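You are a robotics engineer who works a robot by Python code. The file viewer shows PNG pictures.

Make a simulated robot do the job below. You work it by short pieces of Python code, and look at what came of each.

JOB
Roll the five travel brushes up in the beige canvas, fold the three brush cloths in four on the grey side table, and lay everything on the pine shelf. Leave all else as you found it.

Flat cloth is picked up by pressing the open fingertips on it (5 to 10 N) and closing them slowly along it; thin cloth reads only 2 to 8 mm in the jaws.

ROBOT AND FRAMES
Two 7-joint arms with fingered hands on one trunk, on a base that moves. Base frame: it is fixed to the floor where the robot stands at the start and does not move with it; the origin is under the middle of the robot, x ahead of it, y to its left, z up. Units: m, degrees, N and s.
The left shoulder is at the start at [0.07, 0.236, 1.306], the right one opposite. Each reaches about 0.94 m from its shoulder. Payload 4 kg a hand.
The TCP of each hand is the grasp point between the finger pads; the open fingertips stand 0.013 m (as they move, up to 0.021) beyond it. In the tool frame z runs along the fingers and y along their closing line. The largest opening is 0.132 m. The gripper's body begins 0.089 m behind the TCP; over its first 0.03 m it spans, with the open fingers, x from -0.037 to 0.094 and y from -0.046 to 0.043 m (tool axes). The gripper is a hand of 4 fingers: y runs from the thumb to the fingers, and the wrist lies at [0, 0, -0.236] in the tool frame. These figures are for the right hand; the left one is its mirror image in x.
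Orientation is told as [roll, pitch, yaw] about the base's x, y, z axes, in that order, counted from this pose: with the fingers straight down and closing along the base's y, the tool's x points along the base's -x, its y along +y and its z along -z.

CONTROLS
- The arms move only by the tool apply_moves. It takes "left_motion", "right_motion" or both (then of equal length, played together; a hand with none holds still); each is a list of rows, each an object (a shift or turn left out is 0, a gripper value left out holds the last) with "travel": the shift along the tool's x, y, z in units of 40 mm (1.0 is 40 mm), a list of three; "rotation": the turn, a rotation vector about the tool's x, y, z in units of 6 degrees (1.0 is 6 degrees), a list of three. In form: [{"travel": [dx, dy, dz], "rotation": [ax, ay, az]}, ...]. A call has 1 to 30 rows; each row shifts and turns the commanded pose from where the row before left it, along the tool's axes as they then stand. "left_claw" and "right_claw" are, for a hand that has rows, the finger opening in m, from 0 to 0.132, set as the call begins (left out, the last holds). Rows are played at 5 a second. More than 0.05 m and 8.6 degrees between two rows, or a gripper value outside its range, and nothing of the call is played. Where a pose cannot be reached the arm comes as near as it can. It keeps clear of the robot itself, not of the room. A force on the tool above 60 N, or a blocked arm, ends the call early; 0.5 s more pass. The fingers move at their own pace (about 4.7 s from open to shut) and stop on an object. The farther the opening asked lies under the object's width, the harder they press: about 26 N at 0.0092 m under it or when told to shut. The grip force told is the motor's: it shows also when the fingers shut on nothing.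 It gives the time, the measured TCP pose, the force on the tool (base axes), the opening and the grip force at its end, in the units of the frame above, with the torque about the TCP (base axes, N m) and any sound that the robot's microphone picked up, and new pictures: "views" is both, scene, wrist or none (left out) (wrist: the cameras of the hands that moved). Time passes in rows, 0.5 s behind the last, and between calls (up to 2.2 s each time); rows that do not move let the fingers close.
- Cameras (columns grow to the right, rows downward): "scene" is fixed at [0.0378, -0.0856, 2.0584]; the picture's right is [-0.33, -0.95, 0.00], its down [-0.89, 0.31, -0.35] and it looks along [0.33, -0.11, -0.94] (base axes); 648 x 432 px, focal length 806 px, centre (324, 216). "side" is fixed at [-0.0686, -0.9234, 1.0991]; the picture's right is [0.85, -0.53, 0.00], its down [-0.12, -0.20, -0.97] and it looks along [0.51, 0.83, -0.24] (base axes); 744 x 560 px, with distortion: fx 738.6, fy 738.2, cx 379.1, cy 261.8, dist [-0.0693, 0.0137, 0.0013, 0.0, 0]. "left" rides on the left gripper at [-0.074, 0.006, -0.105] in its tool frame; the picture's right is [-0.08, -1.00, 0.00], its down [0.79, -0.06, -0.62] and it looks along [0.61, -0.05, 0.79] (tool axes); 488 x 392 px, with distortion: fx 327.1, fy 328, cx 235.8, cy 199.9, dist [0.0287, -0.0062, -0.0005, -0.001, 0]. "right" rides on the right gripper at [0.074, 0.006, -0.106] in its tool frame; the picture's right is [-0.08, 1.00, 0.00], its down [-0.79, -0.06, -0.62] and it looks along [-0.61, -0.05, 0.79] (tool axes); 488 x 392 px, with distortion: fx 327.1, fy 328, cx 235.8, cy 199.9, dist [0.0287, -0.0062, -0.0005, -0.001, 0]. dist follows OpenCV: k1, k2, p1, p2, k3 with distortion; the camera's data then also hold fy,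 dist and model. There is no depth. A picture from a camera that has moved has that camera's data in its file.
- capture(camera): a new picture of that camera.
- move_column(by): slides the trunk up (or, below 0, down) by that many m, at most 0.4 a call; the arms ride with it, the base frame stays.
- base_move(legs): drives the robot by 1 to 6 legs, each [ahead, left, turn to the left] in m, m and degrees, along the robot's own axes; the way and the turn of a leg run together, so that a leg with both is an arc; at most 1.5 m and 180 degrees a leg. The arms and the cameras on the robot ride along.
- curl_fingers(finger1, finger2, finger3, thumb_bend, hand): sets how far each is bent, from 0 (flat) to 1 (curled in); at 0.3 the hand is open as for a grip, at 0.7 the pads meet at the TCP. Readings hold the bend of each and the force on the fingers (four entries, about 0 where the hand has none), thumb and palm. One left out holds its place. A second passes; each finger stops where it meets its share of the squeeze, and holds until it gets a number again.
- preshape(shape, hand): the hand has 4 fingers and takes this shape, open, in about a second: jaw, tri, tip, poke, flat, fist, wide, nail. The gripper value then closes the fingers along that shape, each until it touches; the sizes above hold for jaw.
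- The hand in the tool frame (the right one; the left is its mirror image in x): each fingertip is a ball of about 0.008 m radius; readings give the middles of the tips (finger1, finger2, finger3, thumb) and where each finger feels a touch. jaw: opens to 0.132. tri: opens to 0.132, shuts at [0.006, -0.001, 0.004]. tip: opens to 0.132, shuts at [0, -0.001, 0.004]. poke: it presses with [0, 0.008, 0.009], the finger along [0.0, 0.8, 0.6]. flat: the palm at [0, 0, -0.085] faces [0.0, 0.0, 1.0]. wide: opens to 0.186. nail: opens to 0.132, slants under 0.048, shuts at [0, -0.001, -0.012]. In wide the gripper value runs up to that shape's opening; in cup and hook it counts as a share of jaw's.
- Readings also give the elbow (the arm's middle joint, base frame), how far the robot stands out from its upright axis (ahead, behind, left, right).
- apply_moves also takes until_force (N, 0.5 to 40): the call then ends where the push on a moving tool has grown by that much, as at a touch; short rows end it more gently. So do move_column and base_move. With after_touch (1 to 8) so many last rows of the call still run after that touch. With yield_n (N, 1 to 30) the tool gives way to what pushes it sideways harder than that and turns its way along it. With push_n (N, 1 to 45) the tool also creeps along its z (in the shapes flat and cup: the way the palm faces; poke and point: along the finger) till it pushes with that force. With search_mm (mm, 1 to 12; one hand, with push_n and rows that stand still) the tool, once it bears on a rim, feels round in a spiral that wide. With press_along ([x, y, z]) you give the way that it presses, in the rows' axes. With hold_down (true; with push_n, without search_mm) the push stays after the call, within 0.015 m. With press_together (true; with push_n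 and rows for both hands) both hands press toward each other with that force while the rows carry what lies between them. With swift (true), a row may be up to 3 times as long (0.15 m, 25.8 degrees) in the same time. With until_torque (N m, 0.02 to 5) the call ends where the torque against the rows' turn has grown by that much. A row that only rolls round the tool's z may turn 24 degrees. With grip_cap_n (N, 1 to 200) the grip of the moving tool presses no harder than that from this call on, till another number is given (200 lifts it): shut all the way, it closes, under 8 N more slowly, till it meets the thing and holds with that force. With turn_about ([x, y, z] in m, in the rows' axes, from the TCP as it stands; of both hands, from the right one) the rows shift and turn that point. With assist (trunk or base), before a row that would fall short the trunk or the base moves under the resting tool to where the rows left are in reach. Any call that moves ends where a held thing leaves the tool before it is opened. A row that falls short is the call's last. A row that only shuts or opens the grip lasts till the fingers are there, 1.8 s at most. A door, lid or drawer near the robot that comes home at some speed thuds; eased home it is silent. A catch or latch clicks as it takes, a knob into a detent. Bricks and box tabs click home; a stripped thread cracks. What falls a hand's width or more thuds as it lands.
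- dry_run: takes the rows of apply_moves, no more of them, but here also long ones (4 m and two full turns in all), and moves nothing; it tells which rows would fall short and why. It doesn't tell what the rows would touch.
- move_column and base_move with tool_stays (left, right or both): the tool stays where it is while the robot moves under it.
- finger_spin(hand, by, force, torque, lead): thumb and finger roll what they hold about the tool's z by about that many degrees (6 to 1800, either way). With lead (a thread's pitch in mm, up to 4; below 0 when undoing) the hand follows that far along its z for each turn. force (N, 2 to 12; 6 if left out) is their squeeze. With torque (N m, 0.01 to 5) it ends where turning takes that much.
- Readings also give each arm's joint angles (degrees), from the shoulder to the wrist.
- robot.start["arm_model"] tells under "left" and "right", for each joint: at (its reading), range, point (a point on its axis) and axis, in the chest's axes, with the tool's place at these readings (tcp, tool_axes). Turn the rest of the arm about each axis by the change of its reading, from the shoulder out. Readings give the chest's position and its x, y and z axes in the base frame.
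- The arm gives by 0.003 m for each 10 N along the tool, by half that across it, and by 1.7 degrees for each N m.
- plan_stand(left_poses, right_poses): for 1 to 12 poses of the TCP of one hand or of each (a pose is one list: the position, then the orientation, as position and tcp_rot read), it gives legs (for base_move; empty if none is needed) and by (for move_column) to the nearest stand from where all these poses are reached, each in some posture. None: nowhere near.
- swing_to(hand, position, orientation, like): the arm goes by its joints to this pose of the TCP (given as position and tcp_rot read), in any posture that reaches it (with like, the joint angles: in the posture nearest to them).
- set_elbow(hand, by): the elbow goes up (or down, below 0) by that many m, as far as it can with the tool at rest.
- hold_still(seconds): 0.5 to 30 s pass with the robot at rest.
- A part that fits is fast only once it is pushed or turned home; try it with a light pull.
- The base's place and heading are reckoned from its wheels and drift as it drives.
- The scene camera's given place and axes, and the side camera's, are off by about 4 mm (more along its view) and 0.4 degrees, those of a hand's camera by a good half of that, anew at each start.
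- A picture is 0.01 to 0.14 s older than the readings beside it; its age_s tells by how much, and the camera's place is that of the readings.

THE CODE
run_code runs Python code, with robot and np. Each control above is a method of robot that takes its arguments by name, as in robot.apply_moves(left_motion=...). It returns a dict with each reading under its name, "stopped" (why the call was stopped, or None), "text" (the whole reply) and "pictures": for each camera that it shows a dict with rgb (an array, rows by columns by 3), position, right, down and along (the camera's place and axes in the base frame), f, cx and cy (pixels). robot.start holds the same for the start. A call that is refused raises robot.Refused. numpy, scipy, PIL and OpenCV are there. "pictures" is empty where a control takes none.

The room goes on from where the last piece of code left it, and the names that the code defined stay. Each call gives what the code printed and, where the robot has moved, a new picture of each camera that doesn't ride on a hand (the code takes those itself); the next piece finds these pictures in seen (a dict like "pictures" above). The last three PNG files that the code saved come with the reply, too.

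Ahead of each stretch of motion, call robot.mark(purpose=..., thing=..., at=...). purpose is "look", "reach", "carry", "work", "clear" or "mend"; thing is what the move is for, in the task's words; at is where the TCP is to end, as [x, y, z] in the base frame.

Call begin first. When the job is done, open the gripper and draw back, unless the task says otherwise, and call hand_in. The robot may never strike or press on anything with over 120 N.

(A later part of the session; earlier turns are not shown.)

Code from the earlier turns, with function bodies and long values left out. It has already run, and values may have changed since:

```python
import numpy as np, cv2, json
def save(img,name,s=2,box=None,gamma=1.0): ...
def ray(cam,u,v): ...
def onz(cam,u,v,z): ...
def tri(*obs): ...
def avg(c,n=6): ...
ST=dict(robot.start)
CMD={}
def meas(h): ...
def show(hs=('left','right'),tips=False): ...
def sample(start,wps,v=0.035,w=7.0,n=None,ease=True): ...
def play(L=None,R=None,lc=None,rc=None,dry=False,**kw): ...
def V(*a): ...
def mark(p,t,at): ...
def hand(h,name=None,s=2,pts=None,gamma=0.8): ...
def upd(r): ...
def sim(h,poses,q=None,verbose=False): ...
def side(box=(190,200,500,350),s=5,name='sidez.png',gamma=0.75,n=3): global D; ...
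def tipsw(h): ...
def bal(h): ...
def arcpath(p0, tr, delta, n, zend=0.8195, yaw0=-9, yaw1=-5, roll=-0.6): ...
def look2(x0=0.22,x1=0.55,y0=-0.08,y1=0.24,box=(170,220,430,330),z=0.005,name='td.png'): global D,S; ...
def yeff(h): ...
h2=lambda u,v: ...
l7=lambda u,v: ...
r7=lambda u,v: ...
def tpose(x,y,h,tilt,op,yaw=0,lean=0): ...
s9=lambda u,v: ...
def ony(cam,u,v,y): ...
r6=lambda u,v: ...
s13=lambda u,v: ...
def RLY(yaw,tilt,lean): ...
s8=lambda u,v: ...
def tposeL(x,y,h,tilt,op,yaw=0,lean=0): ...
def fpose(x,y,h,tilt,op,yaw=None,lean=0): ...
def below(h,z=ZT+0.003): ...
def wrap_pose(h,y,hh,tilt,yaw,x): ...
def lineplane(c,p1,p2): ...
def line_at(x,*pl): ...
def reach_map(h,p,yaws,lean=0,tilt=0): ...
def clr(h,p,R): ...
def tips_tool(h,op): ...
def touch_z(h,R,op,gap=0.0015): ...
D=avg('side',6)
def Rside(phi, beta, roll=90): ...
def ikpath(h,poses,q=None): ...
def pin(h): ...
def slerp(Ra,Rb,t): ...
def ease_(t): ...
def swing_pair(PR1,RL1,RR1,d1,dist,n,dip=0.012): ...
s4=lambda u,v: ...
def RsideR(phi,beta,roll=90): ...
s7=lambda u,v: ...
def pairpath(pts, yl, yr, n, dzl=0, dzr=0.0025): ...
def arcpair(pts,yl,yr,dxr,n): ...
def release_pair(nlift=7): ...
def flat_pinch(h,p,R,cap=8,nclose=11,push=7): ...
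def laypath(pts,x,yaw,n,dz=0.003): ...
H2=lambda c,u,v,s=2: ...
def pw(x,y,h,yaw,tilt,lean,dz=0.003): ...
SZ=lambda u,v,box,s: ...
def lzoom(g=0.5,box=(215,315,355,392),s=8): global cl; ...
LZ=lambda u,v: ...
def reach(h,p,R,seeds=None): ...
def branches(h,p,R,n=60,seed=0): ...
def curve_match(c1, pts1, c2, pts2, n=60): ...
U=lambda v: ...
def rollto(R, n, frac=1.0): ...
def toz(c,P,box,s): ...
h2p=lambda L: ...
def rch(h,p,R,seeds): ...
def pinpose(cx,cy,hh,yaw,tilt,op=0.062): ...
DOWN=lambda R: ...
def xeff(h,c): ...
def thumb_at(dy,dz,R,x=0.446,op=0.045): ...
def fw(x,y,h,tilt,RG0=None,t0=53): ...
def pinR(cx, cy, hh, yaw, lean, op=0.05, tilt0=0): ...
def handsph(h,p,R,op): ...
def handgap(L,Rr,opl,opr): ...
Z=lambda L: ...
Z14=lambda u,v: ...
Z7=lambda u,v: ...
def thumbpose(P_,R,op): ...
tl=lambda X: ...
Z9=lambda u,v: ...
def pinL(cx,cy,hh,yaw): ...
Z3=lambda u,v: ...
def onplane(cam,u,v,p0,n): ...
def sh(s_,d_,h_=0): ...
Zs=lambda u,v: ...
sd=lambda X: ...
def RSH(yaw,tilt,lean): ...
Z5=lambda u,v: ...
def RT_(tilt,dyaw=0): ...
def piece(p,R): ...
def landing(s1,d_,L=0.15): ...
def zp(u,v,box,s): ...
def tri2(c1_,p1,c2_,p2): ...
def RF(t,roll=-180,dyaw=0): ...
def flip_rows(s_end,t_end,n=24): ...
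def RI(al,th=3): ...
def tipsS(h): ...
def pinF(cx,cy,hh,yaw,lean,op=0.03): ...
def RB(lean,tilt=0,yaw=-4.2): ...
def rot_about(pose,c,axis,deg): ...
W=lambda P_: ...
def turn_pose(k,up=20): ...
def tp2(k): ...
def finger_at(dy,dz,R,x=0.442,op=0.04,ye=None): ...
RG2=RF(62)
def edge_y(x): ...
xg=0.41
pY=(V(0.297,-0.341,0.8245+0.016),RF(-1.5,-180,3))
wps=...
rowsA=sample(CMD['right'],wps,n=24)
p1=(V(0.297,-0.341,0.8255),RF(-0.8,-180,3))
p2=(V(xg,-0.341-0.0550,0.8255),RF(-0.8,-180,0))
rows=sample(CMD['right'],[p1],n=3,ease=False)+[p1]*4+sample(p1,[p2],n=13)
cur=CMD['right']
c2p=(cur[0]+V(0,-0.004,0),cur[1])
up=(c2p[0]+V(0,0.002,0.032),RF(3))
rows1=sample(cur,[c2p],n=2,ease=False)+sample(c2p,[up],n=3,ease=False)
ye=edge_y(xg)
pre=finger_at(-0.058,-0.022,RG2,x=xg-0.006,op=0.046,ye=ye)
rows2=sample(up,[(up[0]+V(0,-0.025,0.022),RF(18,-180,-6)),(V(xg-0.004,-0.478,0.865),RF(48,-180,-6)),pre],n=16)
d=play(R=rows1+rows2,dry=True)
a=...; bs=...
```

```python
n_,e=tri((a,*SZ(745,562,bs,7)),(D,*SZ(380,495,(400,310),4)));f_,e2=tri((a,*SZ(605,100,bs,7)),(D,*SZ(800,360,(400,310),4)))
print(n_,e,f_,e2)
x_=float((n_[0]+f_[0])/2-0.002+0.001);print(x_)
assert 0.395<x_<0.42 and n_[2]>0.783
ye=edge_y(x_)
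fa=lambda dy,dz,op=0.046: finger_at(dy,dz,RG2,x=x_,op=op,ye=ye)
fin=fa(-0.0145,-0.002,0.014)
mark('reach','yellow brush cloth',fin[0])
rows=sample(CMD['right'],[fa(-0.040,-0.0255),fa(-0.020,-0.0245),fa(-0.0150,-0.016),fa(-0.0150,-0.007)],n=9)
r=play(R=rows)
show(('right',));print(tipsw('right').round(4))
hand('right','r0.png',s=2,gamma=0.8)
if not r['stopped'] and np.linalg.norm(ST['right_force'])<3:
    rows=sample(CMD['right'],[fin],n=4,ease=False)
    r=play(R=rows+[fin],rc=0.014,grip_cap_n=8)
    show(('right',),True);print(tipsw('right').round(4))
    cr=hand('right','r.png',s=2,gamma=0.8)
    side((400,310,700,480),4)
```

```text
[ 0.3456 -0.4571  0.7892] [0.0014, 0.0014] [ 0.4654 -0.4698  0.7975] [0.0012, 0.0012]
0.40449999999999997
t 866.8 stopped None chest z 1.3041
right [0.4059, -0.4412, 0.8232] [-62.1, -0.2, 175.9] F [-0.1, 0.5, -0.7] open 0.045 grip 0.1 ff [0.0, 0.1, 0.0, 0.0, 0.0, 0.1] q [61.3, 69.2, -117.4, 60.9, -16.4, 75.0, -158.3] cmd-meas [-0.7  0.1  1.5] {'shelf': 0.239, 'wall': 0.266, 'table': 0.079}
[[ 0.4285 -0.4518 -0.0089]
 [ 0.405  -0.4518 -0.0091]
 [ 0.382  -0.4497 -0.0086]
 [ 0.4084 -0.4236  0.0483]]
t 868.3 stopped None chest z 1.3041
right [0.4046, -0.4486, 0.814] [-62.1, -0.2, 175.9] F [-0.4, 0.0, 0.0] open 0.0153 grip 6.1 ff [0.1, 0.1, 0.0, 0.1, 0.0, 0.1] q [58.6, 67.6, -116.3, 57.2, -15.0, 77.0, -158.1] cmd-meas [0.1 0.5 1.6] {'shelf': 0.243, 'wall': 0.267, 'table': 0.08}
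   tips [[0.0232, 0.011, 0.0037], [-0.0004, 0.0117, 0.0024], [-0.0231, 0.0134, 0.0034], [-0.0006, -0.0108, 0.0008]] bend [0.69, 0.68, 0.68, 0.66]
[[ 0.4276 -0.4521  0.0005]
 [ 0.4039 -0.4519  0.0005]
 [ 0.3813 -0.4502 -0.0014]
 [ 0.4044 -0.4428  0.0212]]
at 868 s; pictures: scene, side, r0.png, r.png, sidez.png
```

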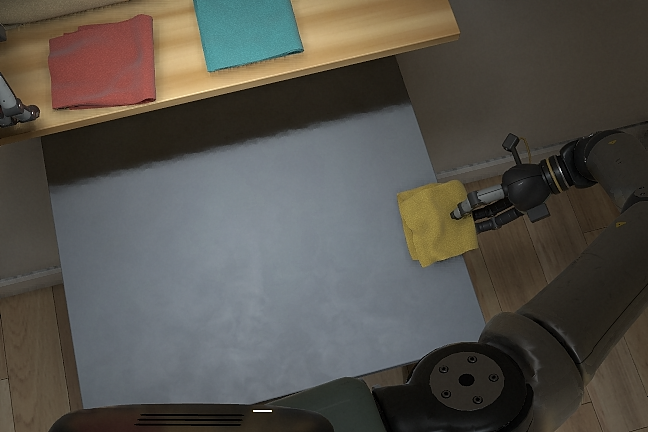

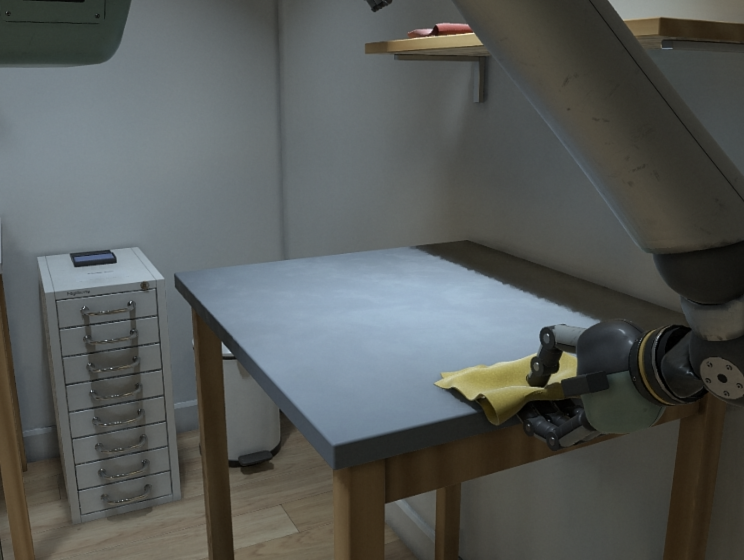

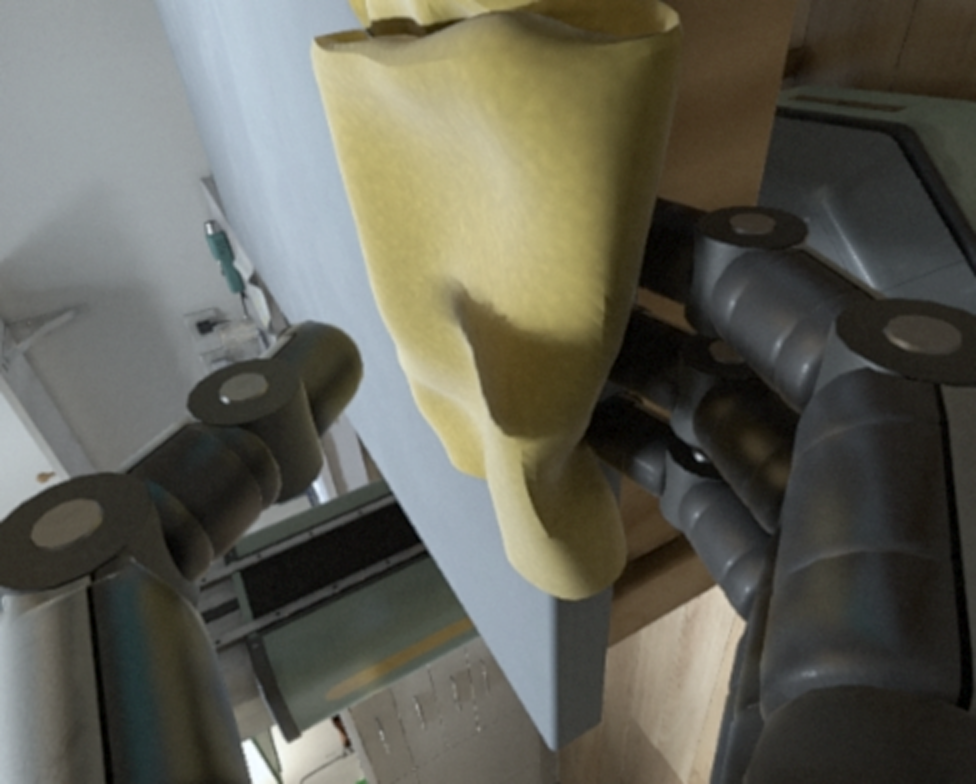

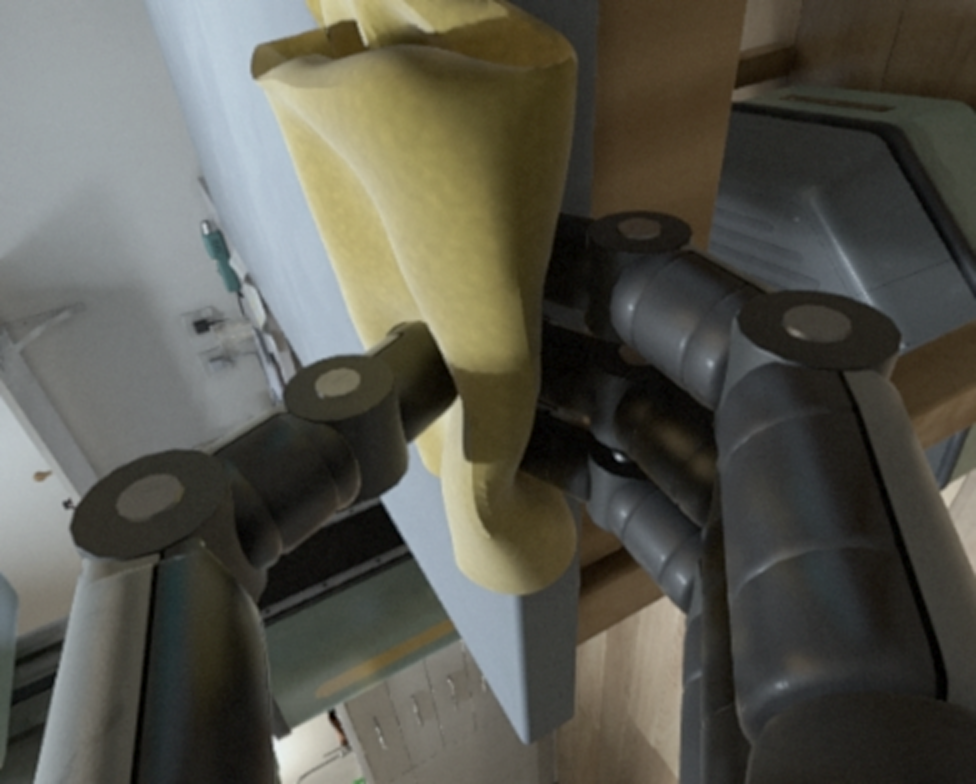

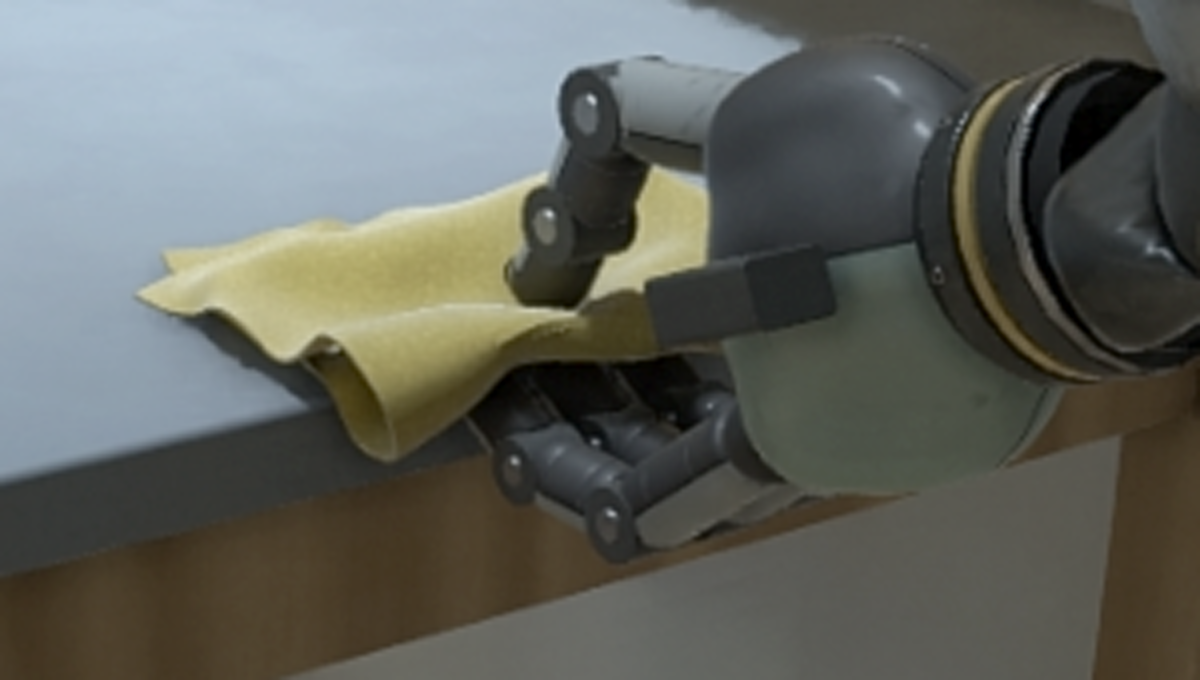

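```python
r=upd(robot.curl_fingers(finger1=0.695,finger2=0.72,finger3=0.695,thumb_bend=0.72,hand='right'))
show(('right',),True);print(tipsw('right').round(4))
cr=hand('right','r.png',s=2,gamma=0.8)
side((400,310,700,480),4)
```

```text
t 869.4 stopped None chest z 1.3041
right [0.4047, -0.4487, 0.8141] [-62.1, -0.2, 175.9] F [-0.2, -0.1, -0.1] open 0.0144 grip 0.1 ff [0.0, 0.1, 0.0, 0.0, 0.0, 0.0] q [58.7, 67.6, -116.3, 57.2, -15.0, 77.0, -158.1] cmd-meas [-0.   0.6  1.5] {'shelf': 0.242, 'wall': 0.266, 'table': 0.08}
   tips [[0.0219, 0.0099, 0.0052], [-0.0004, 0.0098, 0.0049], [-0.0228, 0.01, 0.0058], [0.0002, -0.0091, 0.0036]] bend [0.69, 0.69, 0.69, 0.7]
[[ 0.4265 -0.4503  0.0008]
 [ 0.4042 -0.4489  0.0011]
 [ 0.382  -0.4466  0.0006]
 [ 0.4055 -0.4413  0.0185]]
at 869 s; pictures: scene, side, r.png, sidez.png
```

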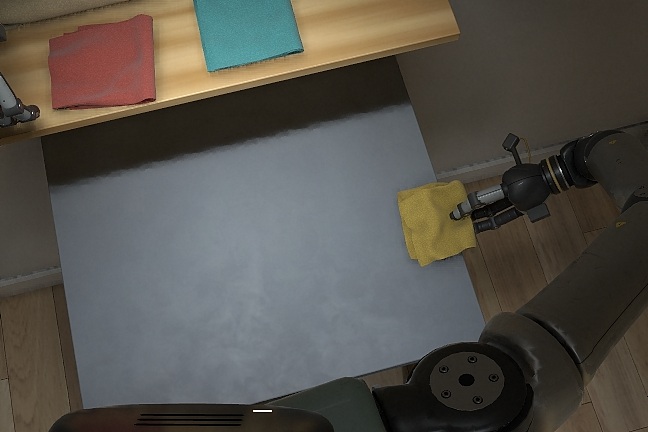

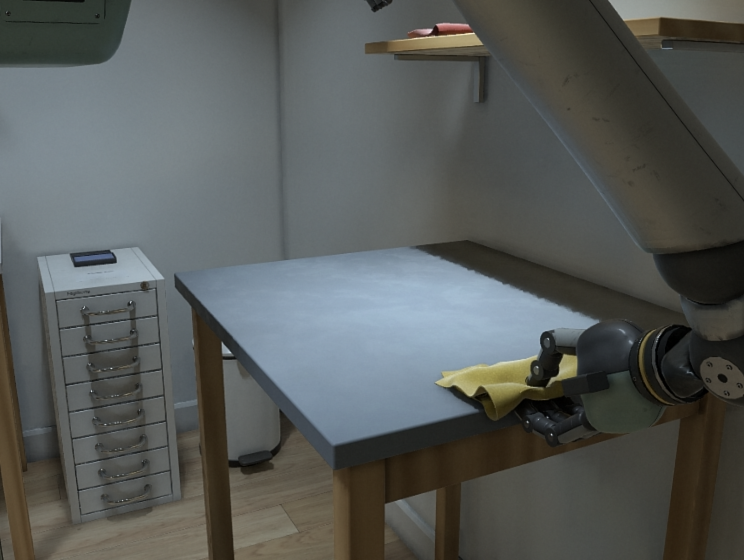

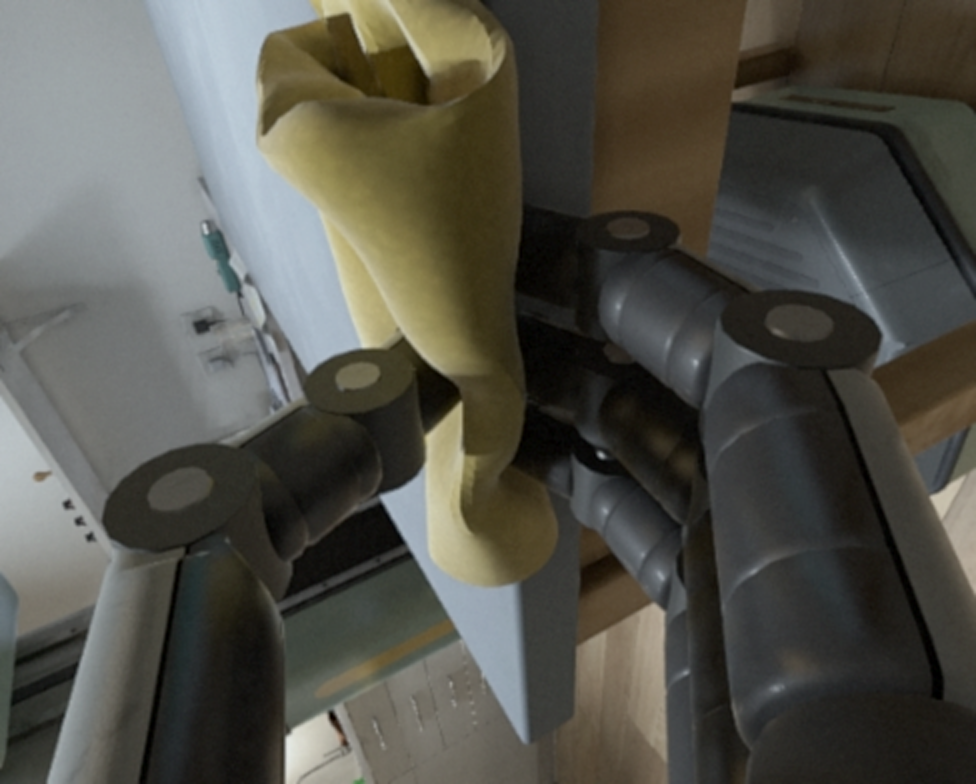

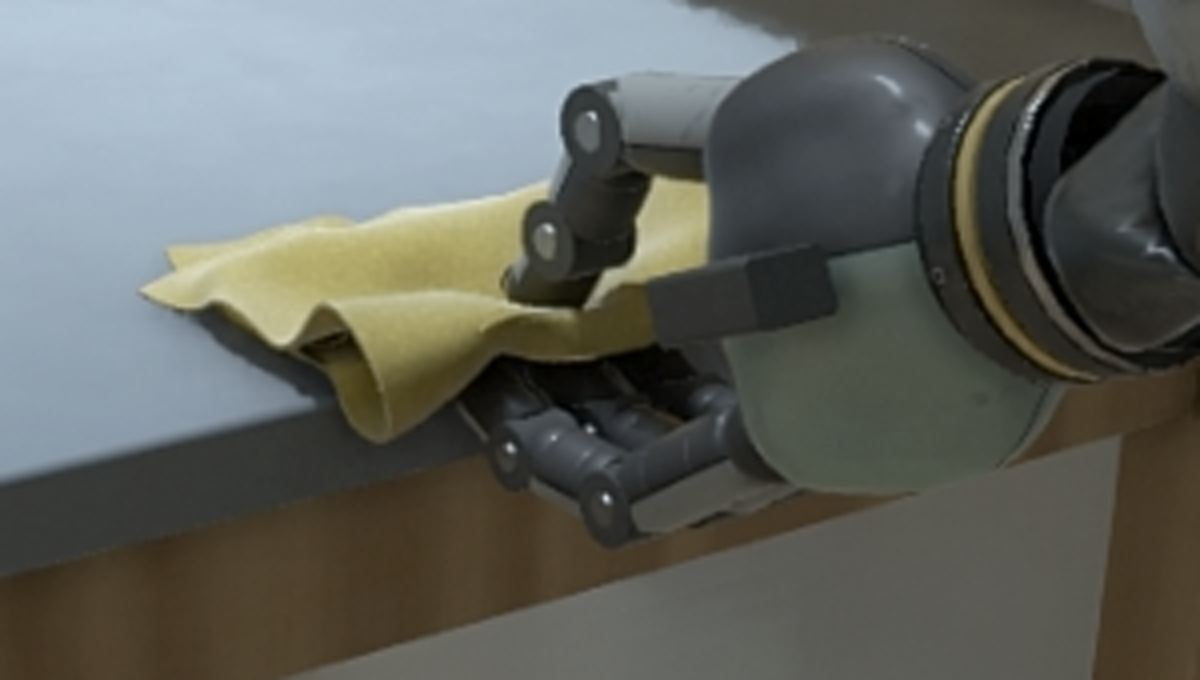

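```python
wA=[(V(0.406,-0.438,0.851),RF(53)),(V(0.409,-0.403,0.895),RF(37)),(V(0.412,-0.362,0.932),RF(22)),(V(0.412,-0.335,0.98),RF(16))]
d_=0.095
wB=[(V(0.41,-0.30,1.08),RF(16,-180,-4)),(V(0.412,-0.26,1.21),RF(18,-180,-9)),(V(0.44,-0.24,1.30),RF(20,-180,-10)),(V(0.54,-0.255,1.315),RF(20,-180,-6)),(sh(0.182,d_,0.133),RF(20))]
wC=[(sh(0.178,d_,0.110),RF(21)),(sh(0.148,d_,0.097),RF(24)),(sh(0.113,d_,0.074),RF(28)),(sh(0.084,d_,0.048),RF(32)),(sh(0.060,d_,0.027),RF(35))]
rowsA=sample(CMD['right'],wA,n=14);rowsB=sample(wA[-1],wB,n=24);rowsC=sample(wB[-1],wC,n=17)
q=sim('right',rowsA);q=sim('right',rowsB,q);q=sim('right',rowsC,q)
d=play(R=sample(CMD['right'],wA,n=8,ease=False)+sample(wA[-1],wB,n=14,ease=False)+sample(wB[-1],wC,n=8,ease=False),dry=True)
d2=play(R=rowsA,dry=True)
if 'every row' in d2['text']:
    mark('carry','yellow brush cloth',wC[-1][0])
    r=play(R=rowsA)
    show(('right',),True)
    cr=hand('right','r.png',s=2,gamma=0.8)
    side((380,130,620,400),4)
    a=avg('scene',6);save(a['rgb'],'s.png',7,(345,130,495,280),0.6)
```

```text
sim right end q [ 107.   79. -113.  121.  -71.   11. -134.] err 0.0 {'shelf': 0.061, 'wall': 0.263, 'table': 0.083}
sim right end q [ 133.   19. -145.   49.  -82.   72. -156.] err 0.038 {'shelf': 0.038, 'wall': 0.041, 'table': 0.246}
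sim right end q [ 122.   36. -145.   45.  -76.   77. -169.] err 0.032 {'shelf': 0.067, 'wall': 0.038, 'table': 0.429}
right hand would fall short: row 22 (row 22: joint 3, 5 at its end (1 is at the shoulder); short by 0.007 m and 0.0 degrees; another posture of the arm reaches the last pose; with assist the robot looks for a place from which the rows are in reach)
right fingertips at the last pose, as now bent (base frame): [[0.66, -0.399, 1.178], [0.637, -0.397, 1.178], [0.614, -0.396, 1.178], [0.638, -0.383, 1.19]]
every row is in reach
right fingertips at the last pose, as now bent (base frame): [[0.435, -0.346, 0.972], [0.412, -0.344, 0.972], [0.389, -0.343, 0.972], [0.413, -0.327, 0.979]]
t 872.6 stopped None chest z 1.3041
right [0.413, -0.3364, 0.9793] [-16.3, -0.2, 175.8] F [-0.1, -0.3, -0.5] open 0.0144 grip 0.0 ff [0.1, 0.0, 0.0, 0.0, 0.1, 0.0] q [109.2, 79.0, -115.6, 120.9, -70.7, 11.0, -133.7] cmd-meas [-1.   1.4  0.7] {'shelf': 0.061, 'wall': 0.267, 'table': 0.237}
   tips [[0.0219, 0.0099, 0.0052], [-0.0004, 0.0098, 0.0049], [-0.0228, 0.01, 0.0058], [0.0002, -0.0091, 0.0036]] bend [0.69, 0.69, 0.69, 0.7]
at 873 s; pictures: scene, side, r.png, sidez.png, s.png
```

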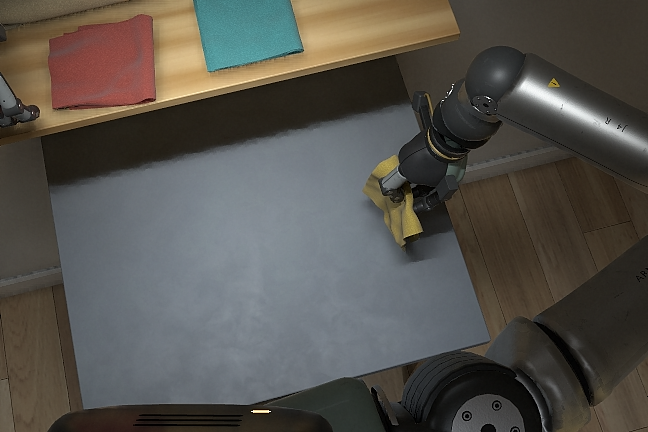

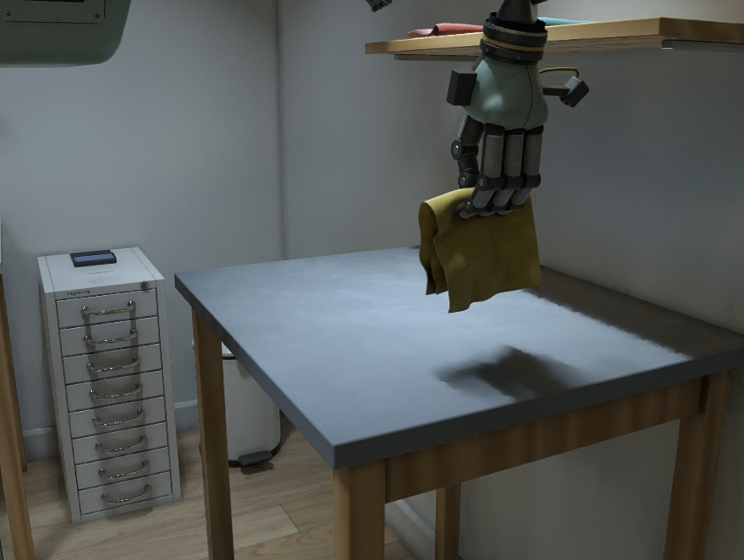

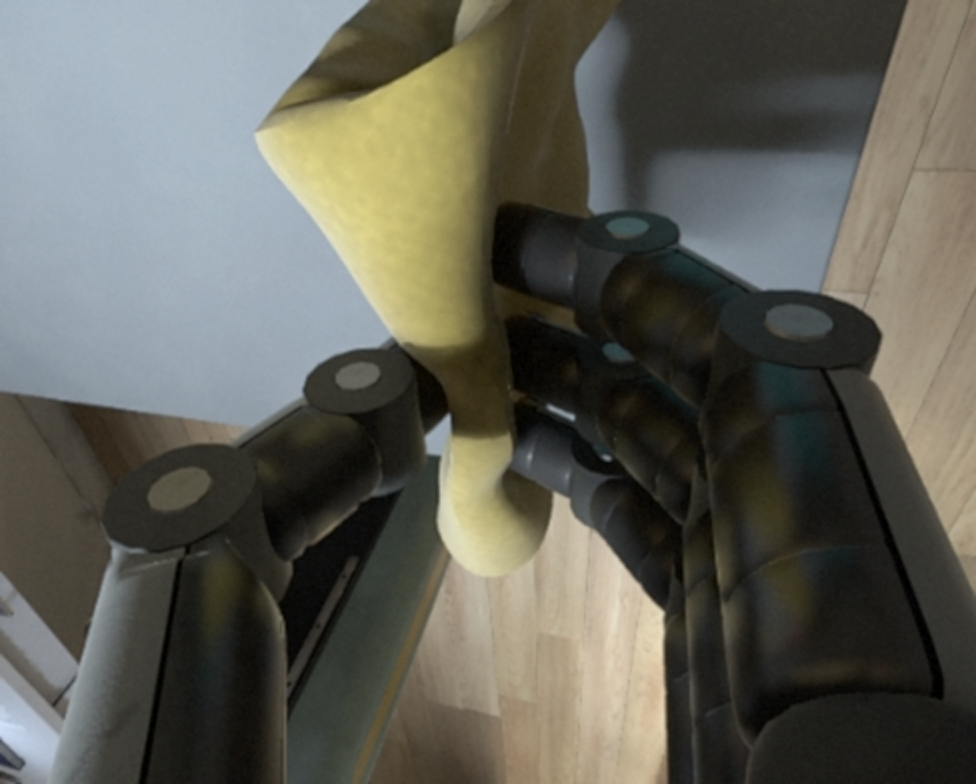

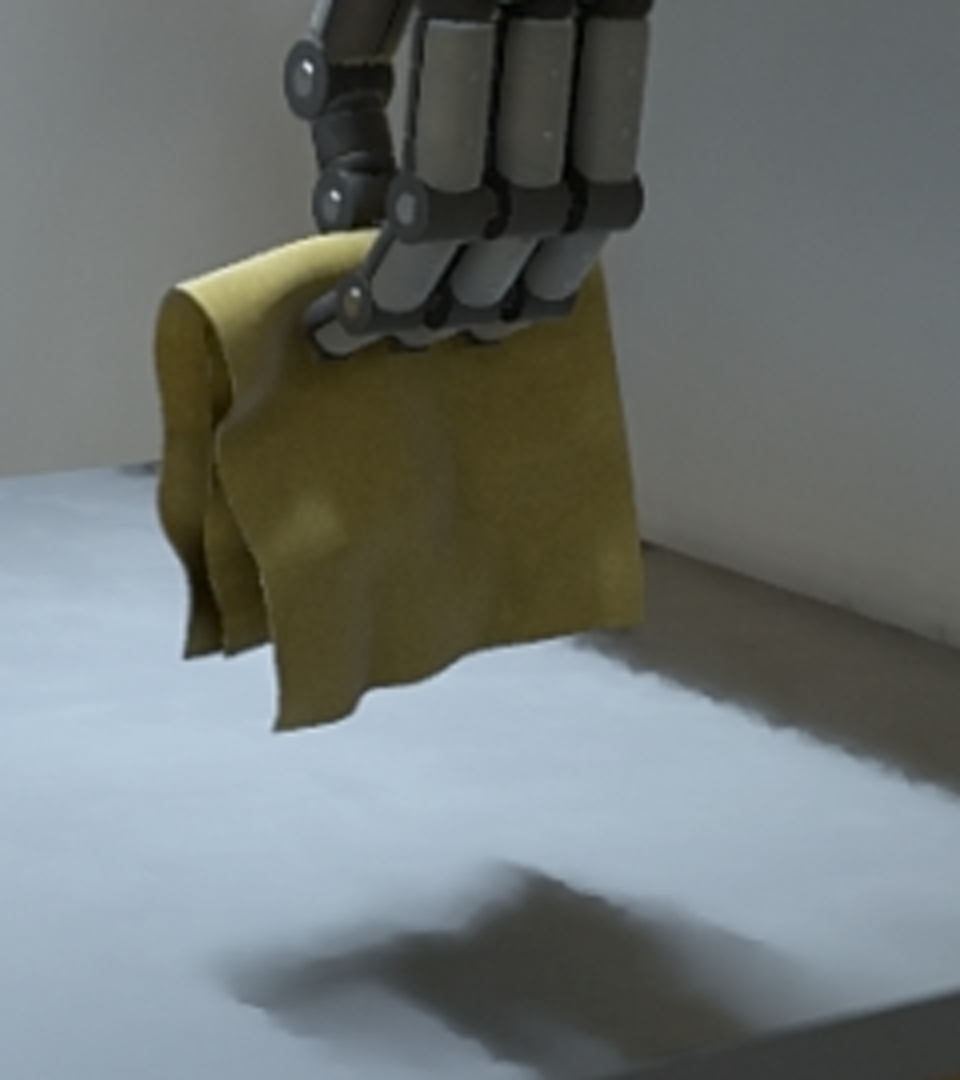

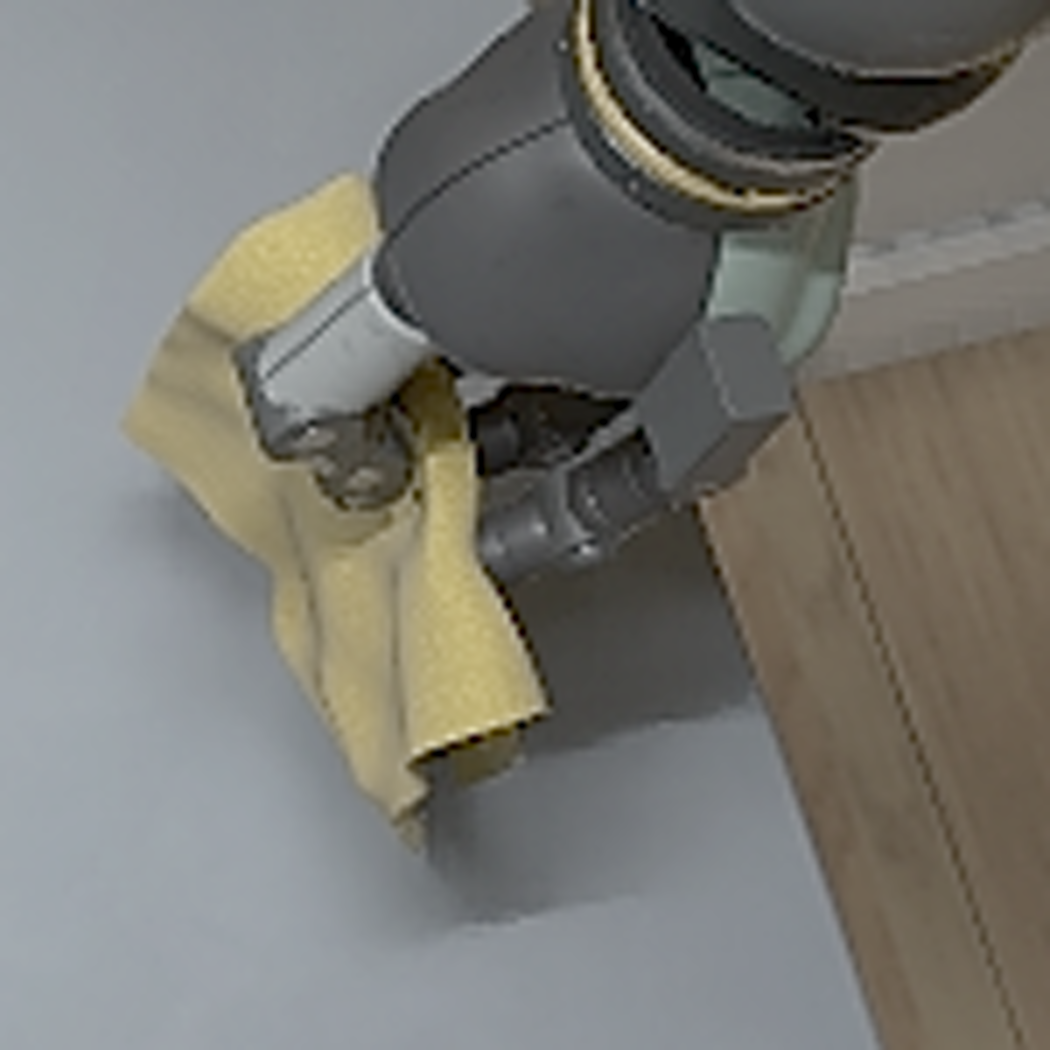

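```python
def onx(cam,u,v,x):
    o,d=ray(cam,u,v);return o+d*(x-o[0])/d[0]
tcp=meas('right')[0]
for nm,p,xs in (('low near',(275,730),(0.355,0.365)),('low far',(640,628),(0.47,0.48)),('top near',(186,658),(0.35,0.36))):
    print(nm,[(onx(D,*SZ(*p,(380,130),4),x)-tcp).round(3) for x in xs])
print('top far',[(onz(a,*SZ(122,430,(345,130),7),tcp[2]-h_)-tcp).round(3) for h_ in (0.085,0.1)])
for t0,dy,d_ in ((30,0,0.09),(38,0,0.09),(30,-6,0.09),(38,-5,0.085)):
    wB=[(V(0.41,-0.30,1.08),RF(18,-180,-4)),(V(0.412,-0.26,1.21),RF(24,-180,-9)),(V(0.44,-0.24,1.30),RF(28,-180,-10)),(V(0.54,-0.255,1.31),RF(t0,-180,-7)),(sh(0.180,d_,0.128),RF(t0,-180,dy))]
    wC=[(sh(0.174,d_,0.106),RF(t0,-180,dy)),(sh(0.142,d_,0.095),RF(t0+1,-180,dy)),(sh(0.106,d_,0.073),RF(t0+2,-180,dy)),(sh(0.078,d_,0.048),RF(37,-180,dy)),(sh(0.054,d_,0.028),RF(36,-180,dy))]
    print(t0,dy);q=sim('right',sample(CMD['right'],wB,n=20));q=sim('right',sample(wB[-1],wC,n=10),q)
    d=play(R=sample(CMD['right'],wB,n=18,ease=False)+sample(wB[-1],wC,n=10,ease=False),dry=True)
```

```text
low near [array([-0.058, -0.032, -0.1  ]), array([-0.048, -0.019, -0.105])]
low far [array([ 0.057, -0.039, -0.089]), array([ 0.067, -0.029, -0.093])]
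top near [array([-0.063, -0.001, -0.088]), array([-0.053,  0.013, -0.093])]
top far [array([ 0.055,  0.04 , -0.085]), array([ 0.061,  0.037, -0.1  ])]
30 0
sim right end q [ 134.   27. -141.   55.  -73.   74. -149.] err 0.0 {'shelf': 0.039, 'wall': 0.043, 'table': 0.248}
sim right end q [ 122.   37. -145.   45.  -76.   77. -170.] err 0.039 {'shelf': 0.067, 'wall': 0.043, 'table': 0.428}
every row is in reach
right fingertips at the last pose, as now bent (base frame): [[0.654, -0.404, 1.179], [0.631, -0.403, 1.179], [0.608, -0.401, 1.179], [0.632, -0.388, 1.192]]
38 0
sim right end q [ 132.   33. -136.   57.  -68.   74. -144.] err 0.0 {'shelf': 0.039, 'wall': 0.043, 'table': 0.248}
sim right end q [ 122.   37. -145.   45.  -76.   77. -170.] err 0.039 {'shelf': 0.067, 'wall': 0.043, 'table': 0.428}
right hand would fall short: row 28 (row 28: joint 3, 7 at its end (1 is at the shoulder); short by 0.01 m and 1.0 degrees; another posture of the arm reaches the last pose; with assist the robot looks for a place from which the rows are in reach)
right fingertips at the last pose, as now bent (base frame): [[0.654, -0.404, 1.179], [0.631, -0.403, 1.179], [0.608, -0.401, 1.179], [0.632, -0.389, 1.192]]
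30 -6
sim right end q [ 133.   32. -131.   58.  -76.   63. -142.] err 0.0 {'shelf': 0.039, 'wall': 0.05, 'table': 0.248}
sim right end q [ 126.   43. -140.   54.  -69.   69. -155.] err 0.0 {'shelf': 0.067, 'wall': 0.05, 'table': 0.429}
every row is in reach
right fingertips at the last pose, as now bent (base frame): [[0.653, -0.407, 1.179], [0.631, -0.403, 1.179], [0.608, -0.398, 1.179], [0.633, -0.389, 1.191]]
38 -5
sim right end q [ 132.   39. -126.   63.  -71.   64. -138.] err 0.0 {'shelf': 0.038, 'wall': 0.055, 'table': 0.248}
sim right end q [ 127.   44. -143.   57.  -66.   69. -153.] err 0.0 {'shelf': 0.068, 'wall': 0.054, 'table': 0.429}
every row is in reach
right fingertips at the last pose, as now bent (base frame): [[0.649, -0.406, 1.179], [0.626, -0.402, 1.179], [0.603, -0.398, 1.179], [0.628, -0.388, 1.192]]
at 873 s; pictures: scene, side
```

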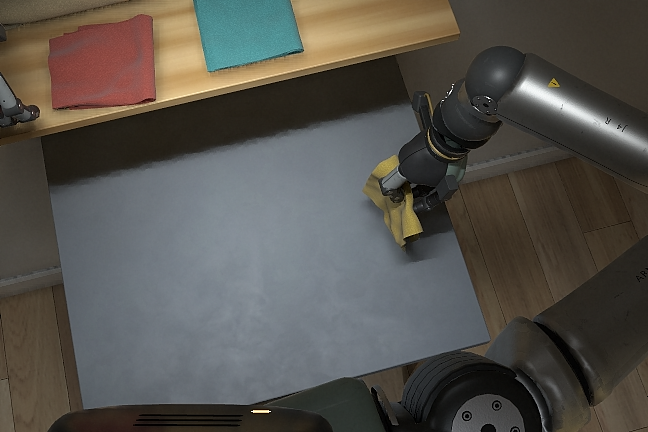

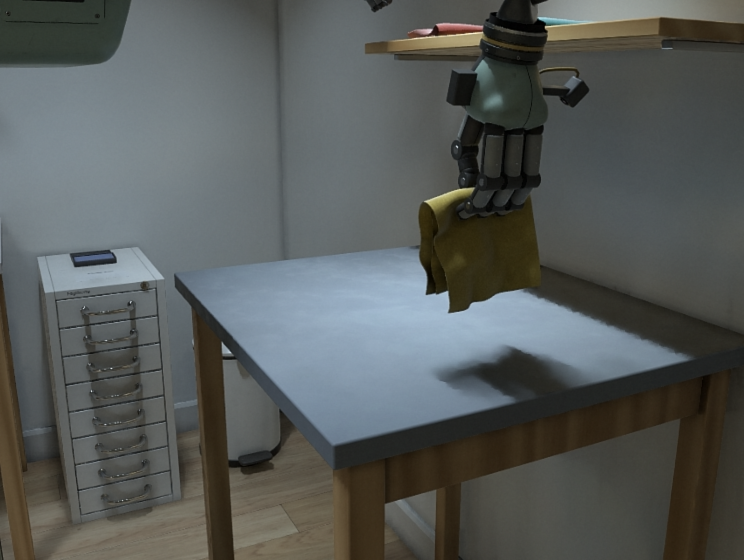

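```python
d_=0.088;dy=-5
wB=[(V(0.41,-0.30,1.08),RF(18,-180,-4)),(V(0.412,-0.255,1.21),RF(25,-180,-9)),(V(0.44,-0.228,1.30),RF(32,-180,-10)),(V(0.54,-0.235,1.312),RF(39,-180,-8)),(sh(0.200,d_,0.128),RF(42,-180,dy))]
rowsB=sample(CMD['right'],wB,n=24)
q=sim('right',rowsB)
d=play(R=rowsB,dry=True)
if 'every row' in d['text']:
    r=play(R=rowsB)
    show(('right',),True)
    cl=avg('left',5);save(cl['rgb'],'l.png',6,(150,240,340,392),0.7)
    side((480,0,680,60),7)
    a=avg('scene',6);save(a['rgb'],'s.png',7,(220,0,400,110),0.7)
```

```text
sim right end q [ 127.   42. -116.   63.  -73.   60. -137.] err 0.0 {'shelf': 0.038, 'wall': 0.052, 'table': 0.246}
every row is in reach
right fingertips at the last pose, as now bent (base frame): [[0.663, -0.26, 1.279], [0.64, -0.256, 1.279], [0.617, -0.253, 1.279], [0.642, -0.244, 1.293]]
t 878.5 stopped None chest z 1.304
right [0.6415, -0.2524, 1.2899] [-42.2, -0.1, 170.9] F [0.1, -0.1, -0.4] open 0.0144 grip 0.0 ff [0.1, 0.0, 0.0, 0.0, 0.0, 0.0] q [130.0, 42.4, -121.8, 66.7, -65.5, 62.4, -131.4] cmd-meas [-2.2  2.3  0.1] {'shelf': 0.162, 'wall': 0.054, 'table': 0.463}
   tips [[0.0219, 0.0099, 0.0052], [-0.0004, 0.0098, 0.0049], [-0.0228, 0.01, 0.0058], [0.0002, -0.0091, 0.0036]] bend [0.69, 0.69, 0.69, 0.7]
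at 879 s; pictures: scene, side, l.png, sidez.png, s.png
```

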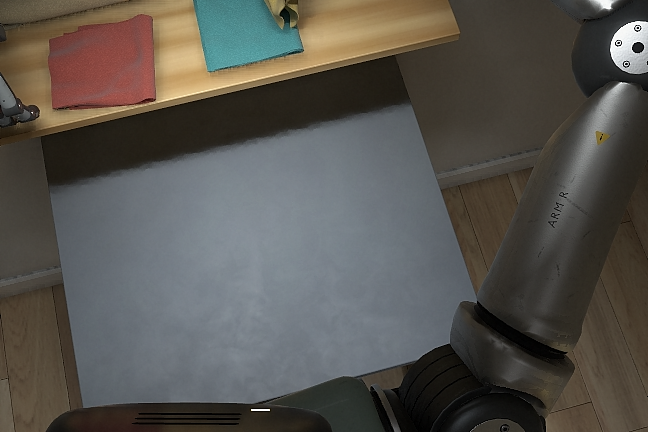

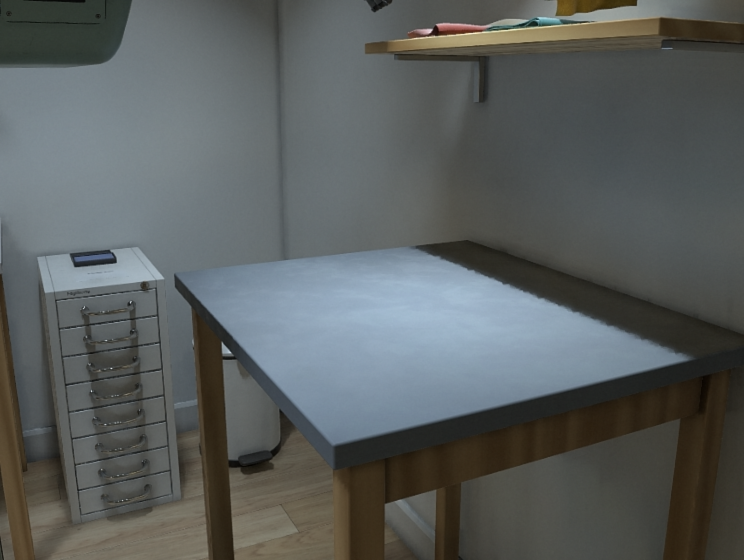

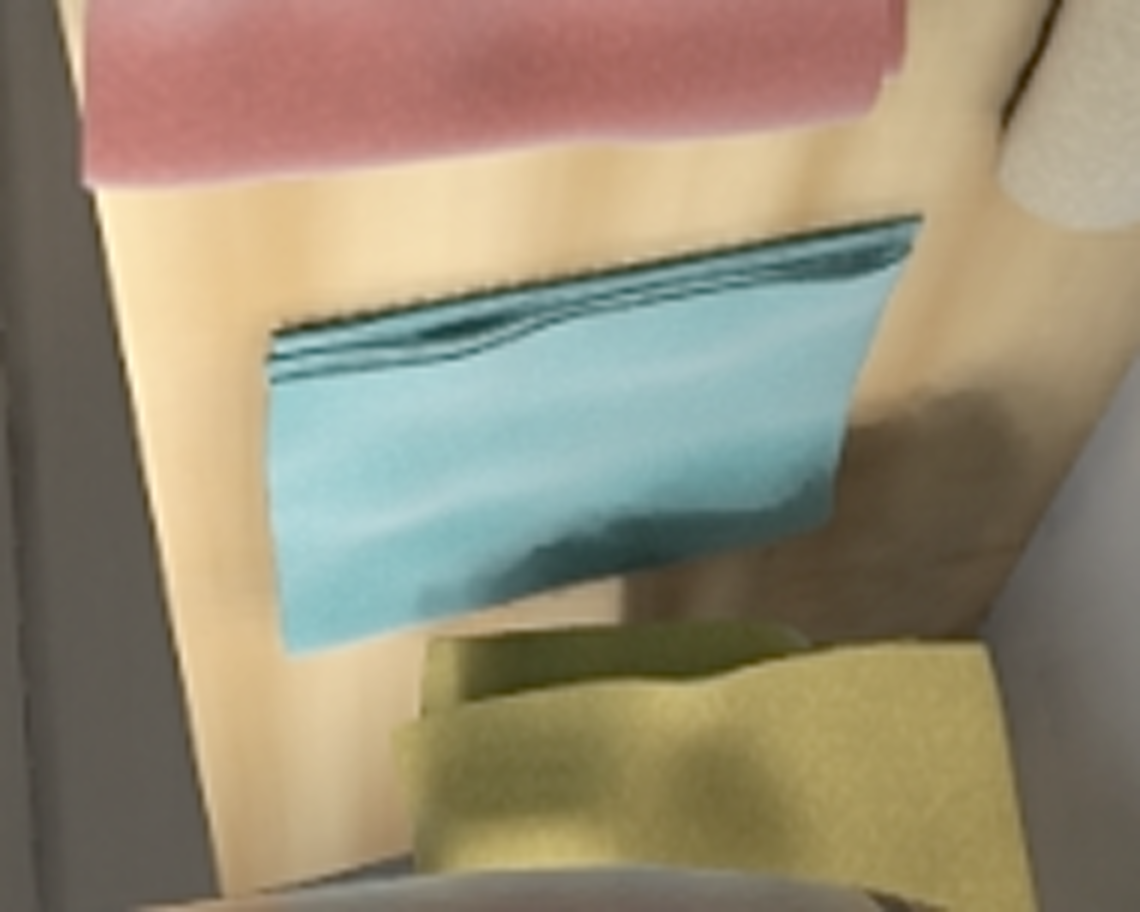

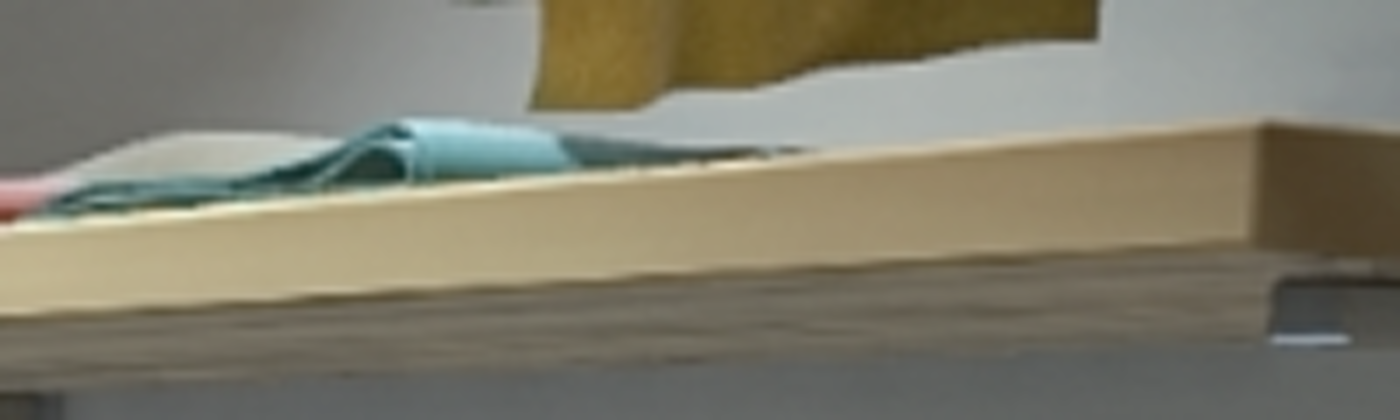

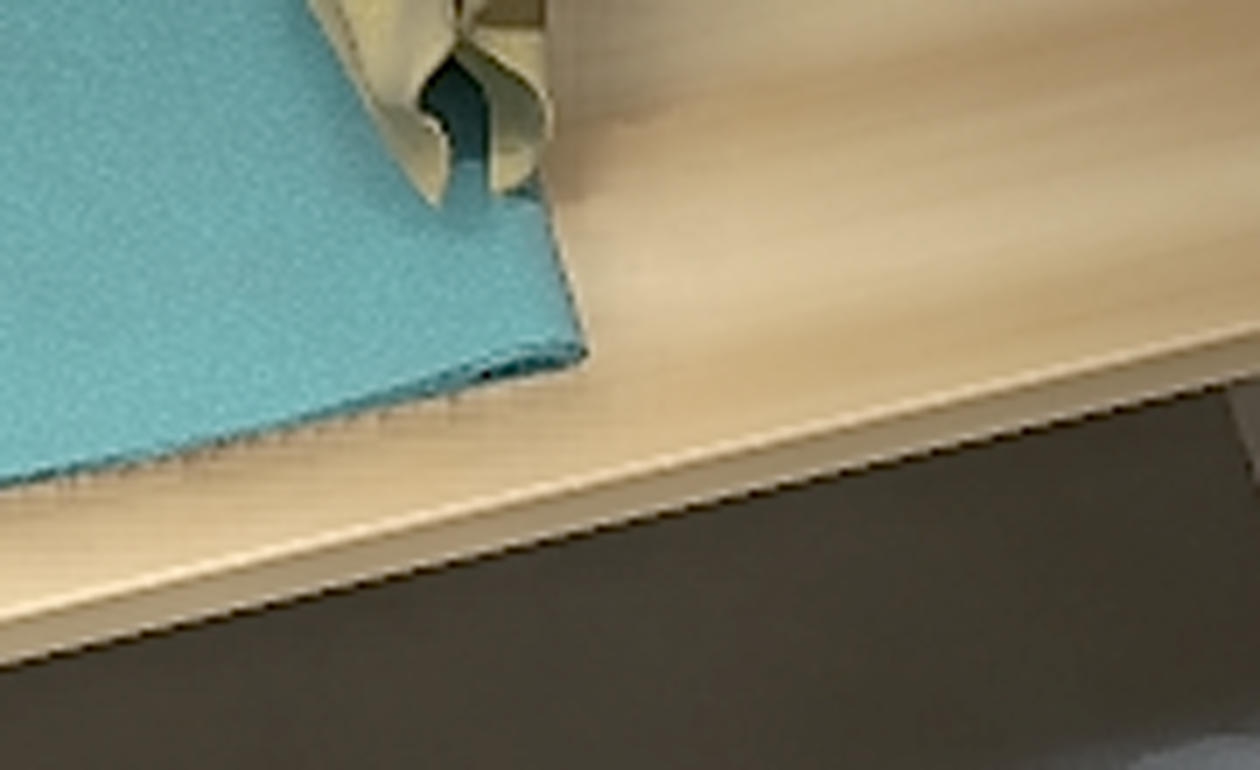

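```python
wC=[(sh(0.181,d_,0.108),RF(42,-180,dy)),(sh(0.146,d_,0.093),RF(42,-180,dy)),(sh(0.108,d_,0.072),RF(41,-180,dy)),(sh(0.078,d_,0.048),RF(39,-180,dy)),(sh(0.055,d_,0.028),RF(36,-180,dy))]
rows=sample(CMD['right'],wC,n=19)
q=sim('right',rows)
d=play(R=rows,dry=True)
if 'every row' in d['text']:
    r=play(R=rows)
    show(('right',),True)
    cl=avg('left',6);save(cl['rgb'],'l.png',8,(170,290,320,392),0.7)
    cr=hand('right','r.png',s=2,gamma=0.8)
    a=avg('scene',6);save(a['rgb'],'s.png',7,(280,0,470,80),0.7)
```

```text
sim right end q [ 128.   43. -144.   57.  -62.   70. -150.] err 0.0 {'shelf': 0.067, 'wall': 0.051, 'table': 0.429}
every row is in reach
right fingertips at the last pose, as now bent (base frame): [[0.652, -0.406, 1.179], [0.629, -0.402, 1.179], [0.606, -0.398, 1.179], [0.631, -0.388, 1.192]]
t 883.6 stopped None chest z 1.304
right [0.6296, -0.3963, 1.1884] [-36.2, 0.0, 170.9] F [-0.1, -0.1, -0.1] open 0.0144 grip 0.0 ff [0.1, 0.1, 0.1, 0.0, 0.0, 0.0] q [128.9, 44.1, -144.7, 58.6, -61.4, 69.9, -149.2] cmd-meas [-0.9  1.6  1.6] {'shelf': 0.069, 'wall': 0.054, 'table': 0.431}
   tips [[0.0219, 0.0099, 0.0052], [-0.0004, 0.0098, 0.0049], [-0.0228, 0.01, 0.0058], [0.0002, -0.0091, 0.0036]] bend [0.69, 0.69, 0.69, 0.7]
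at 884 s; pictures: scene, side, l.png, r.png, s.png
```

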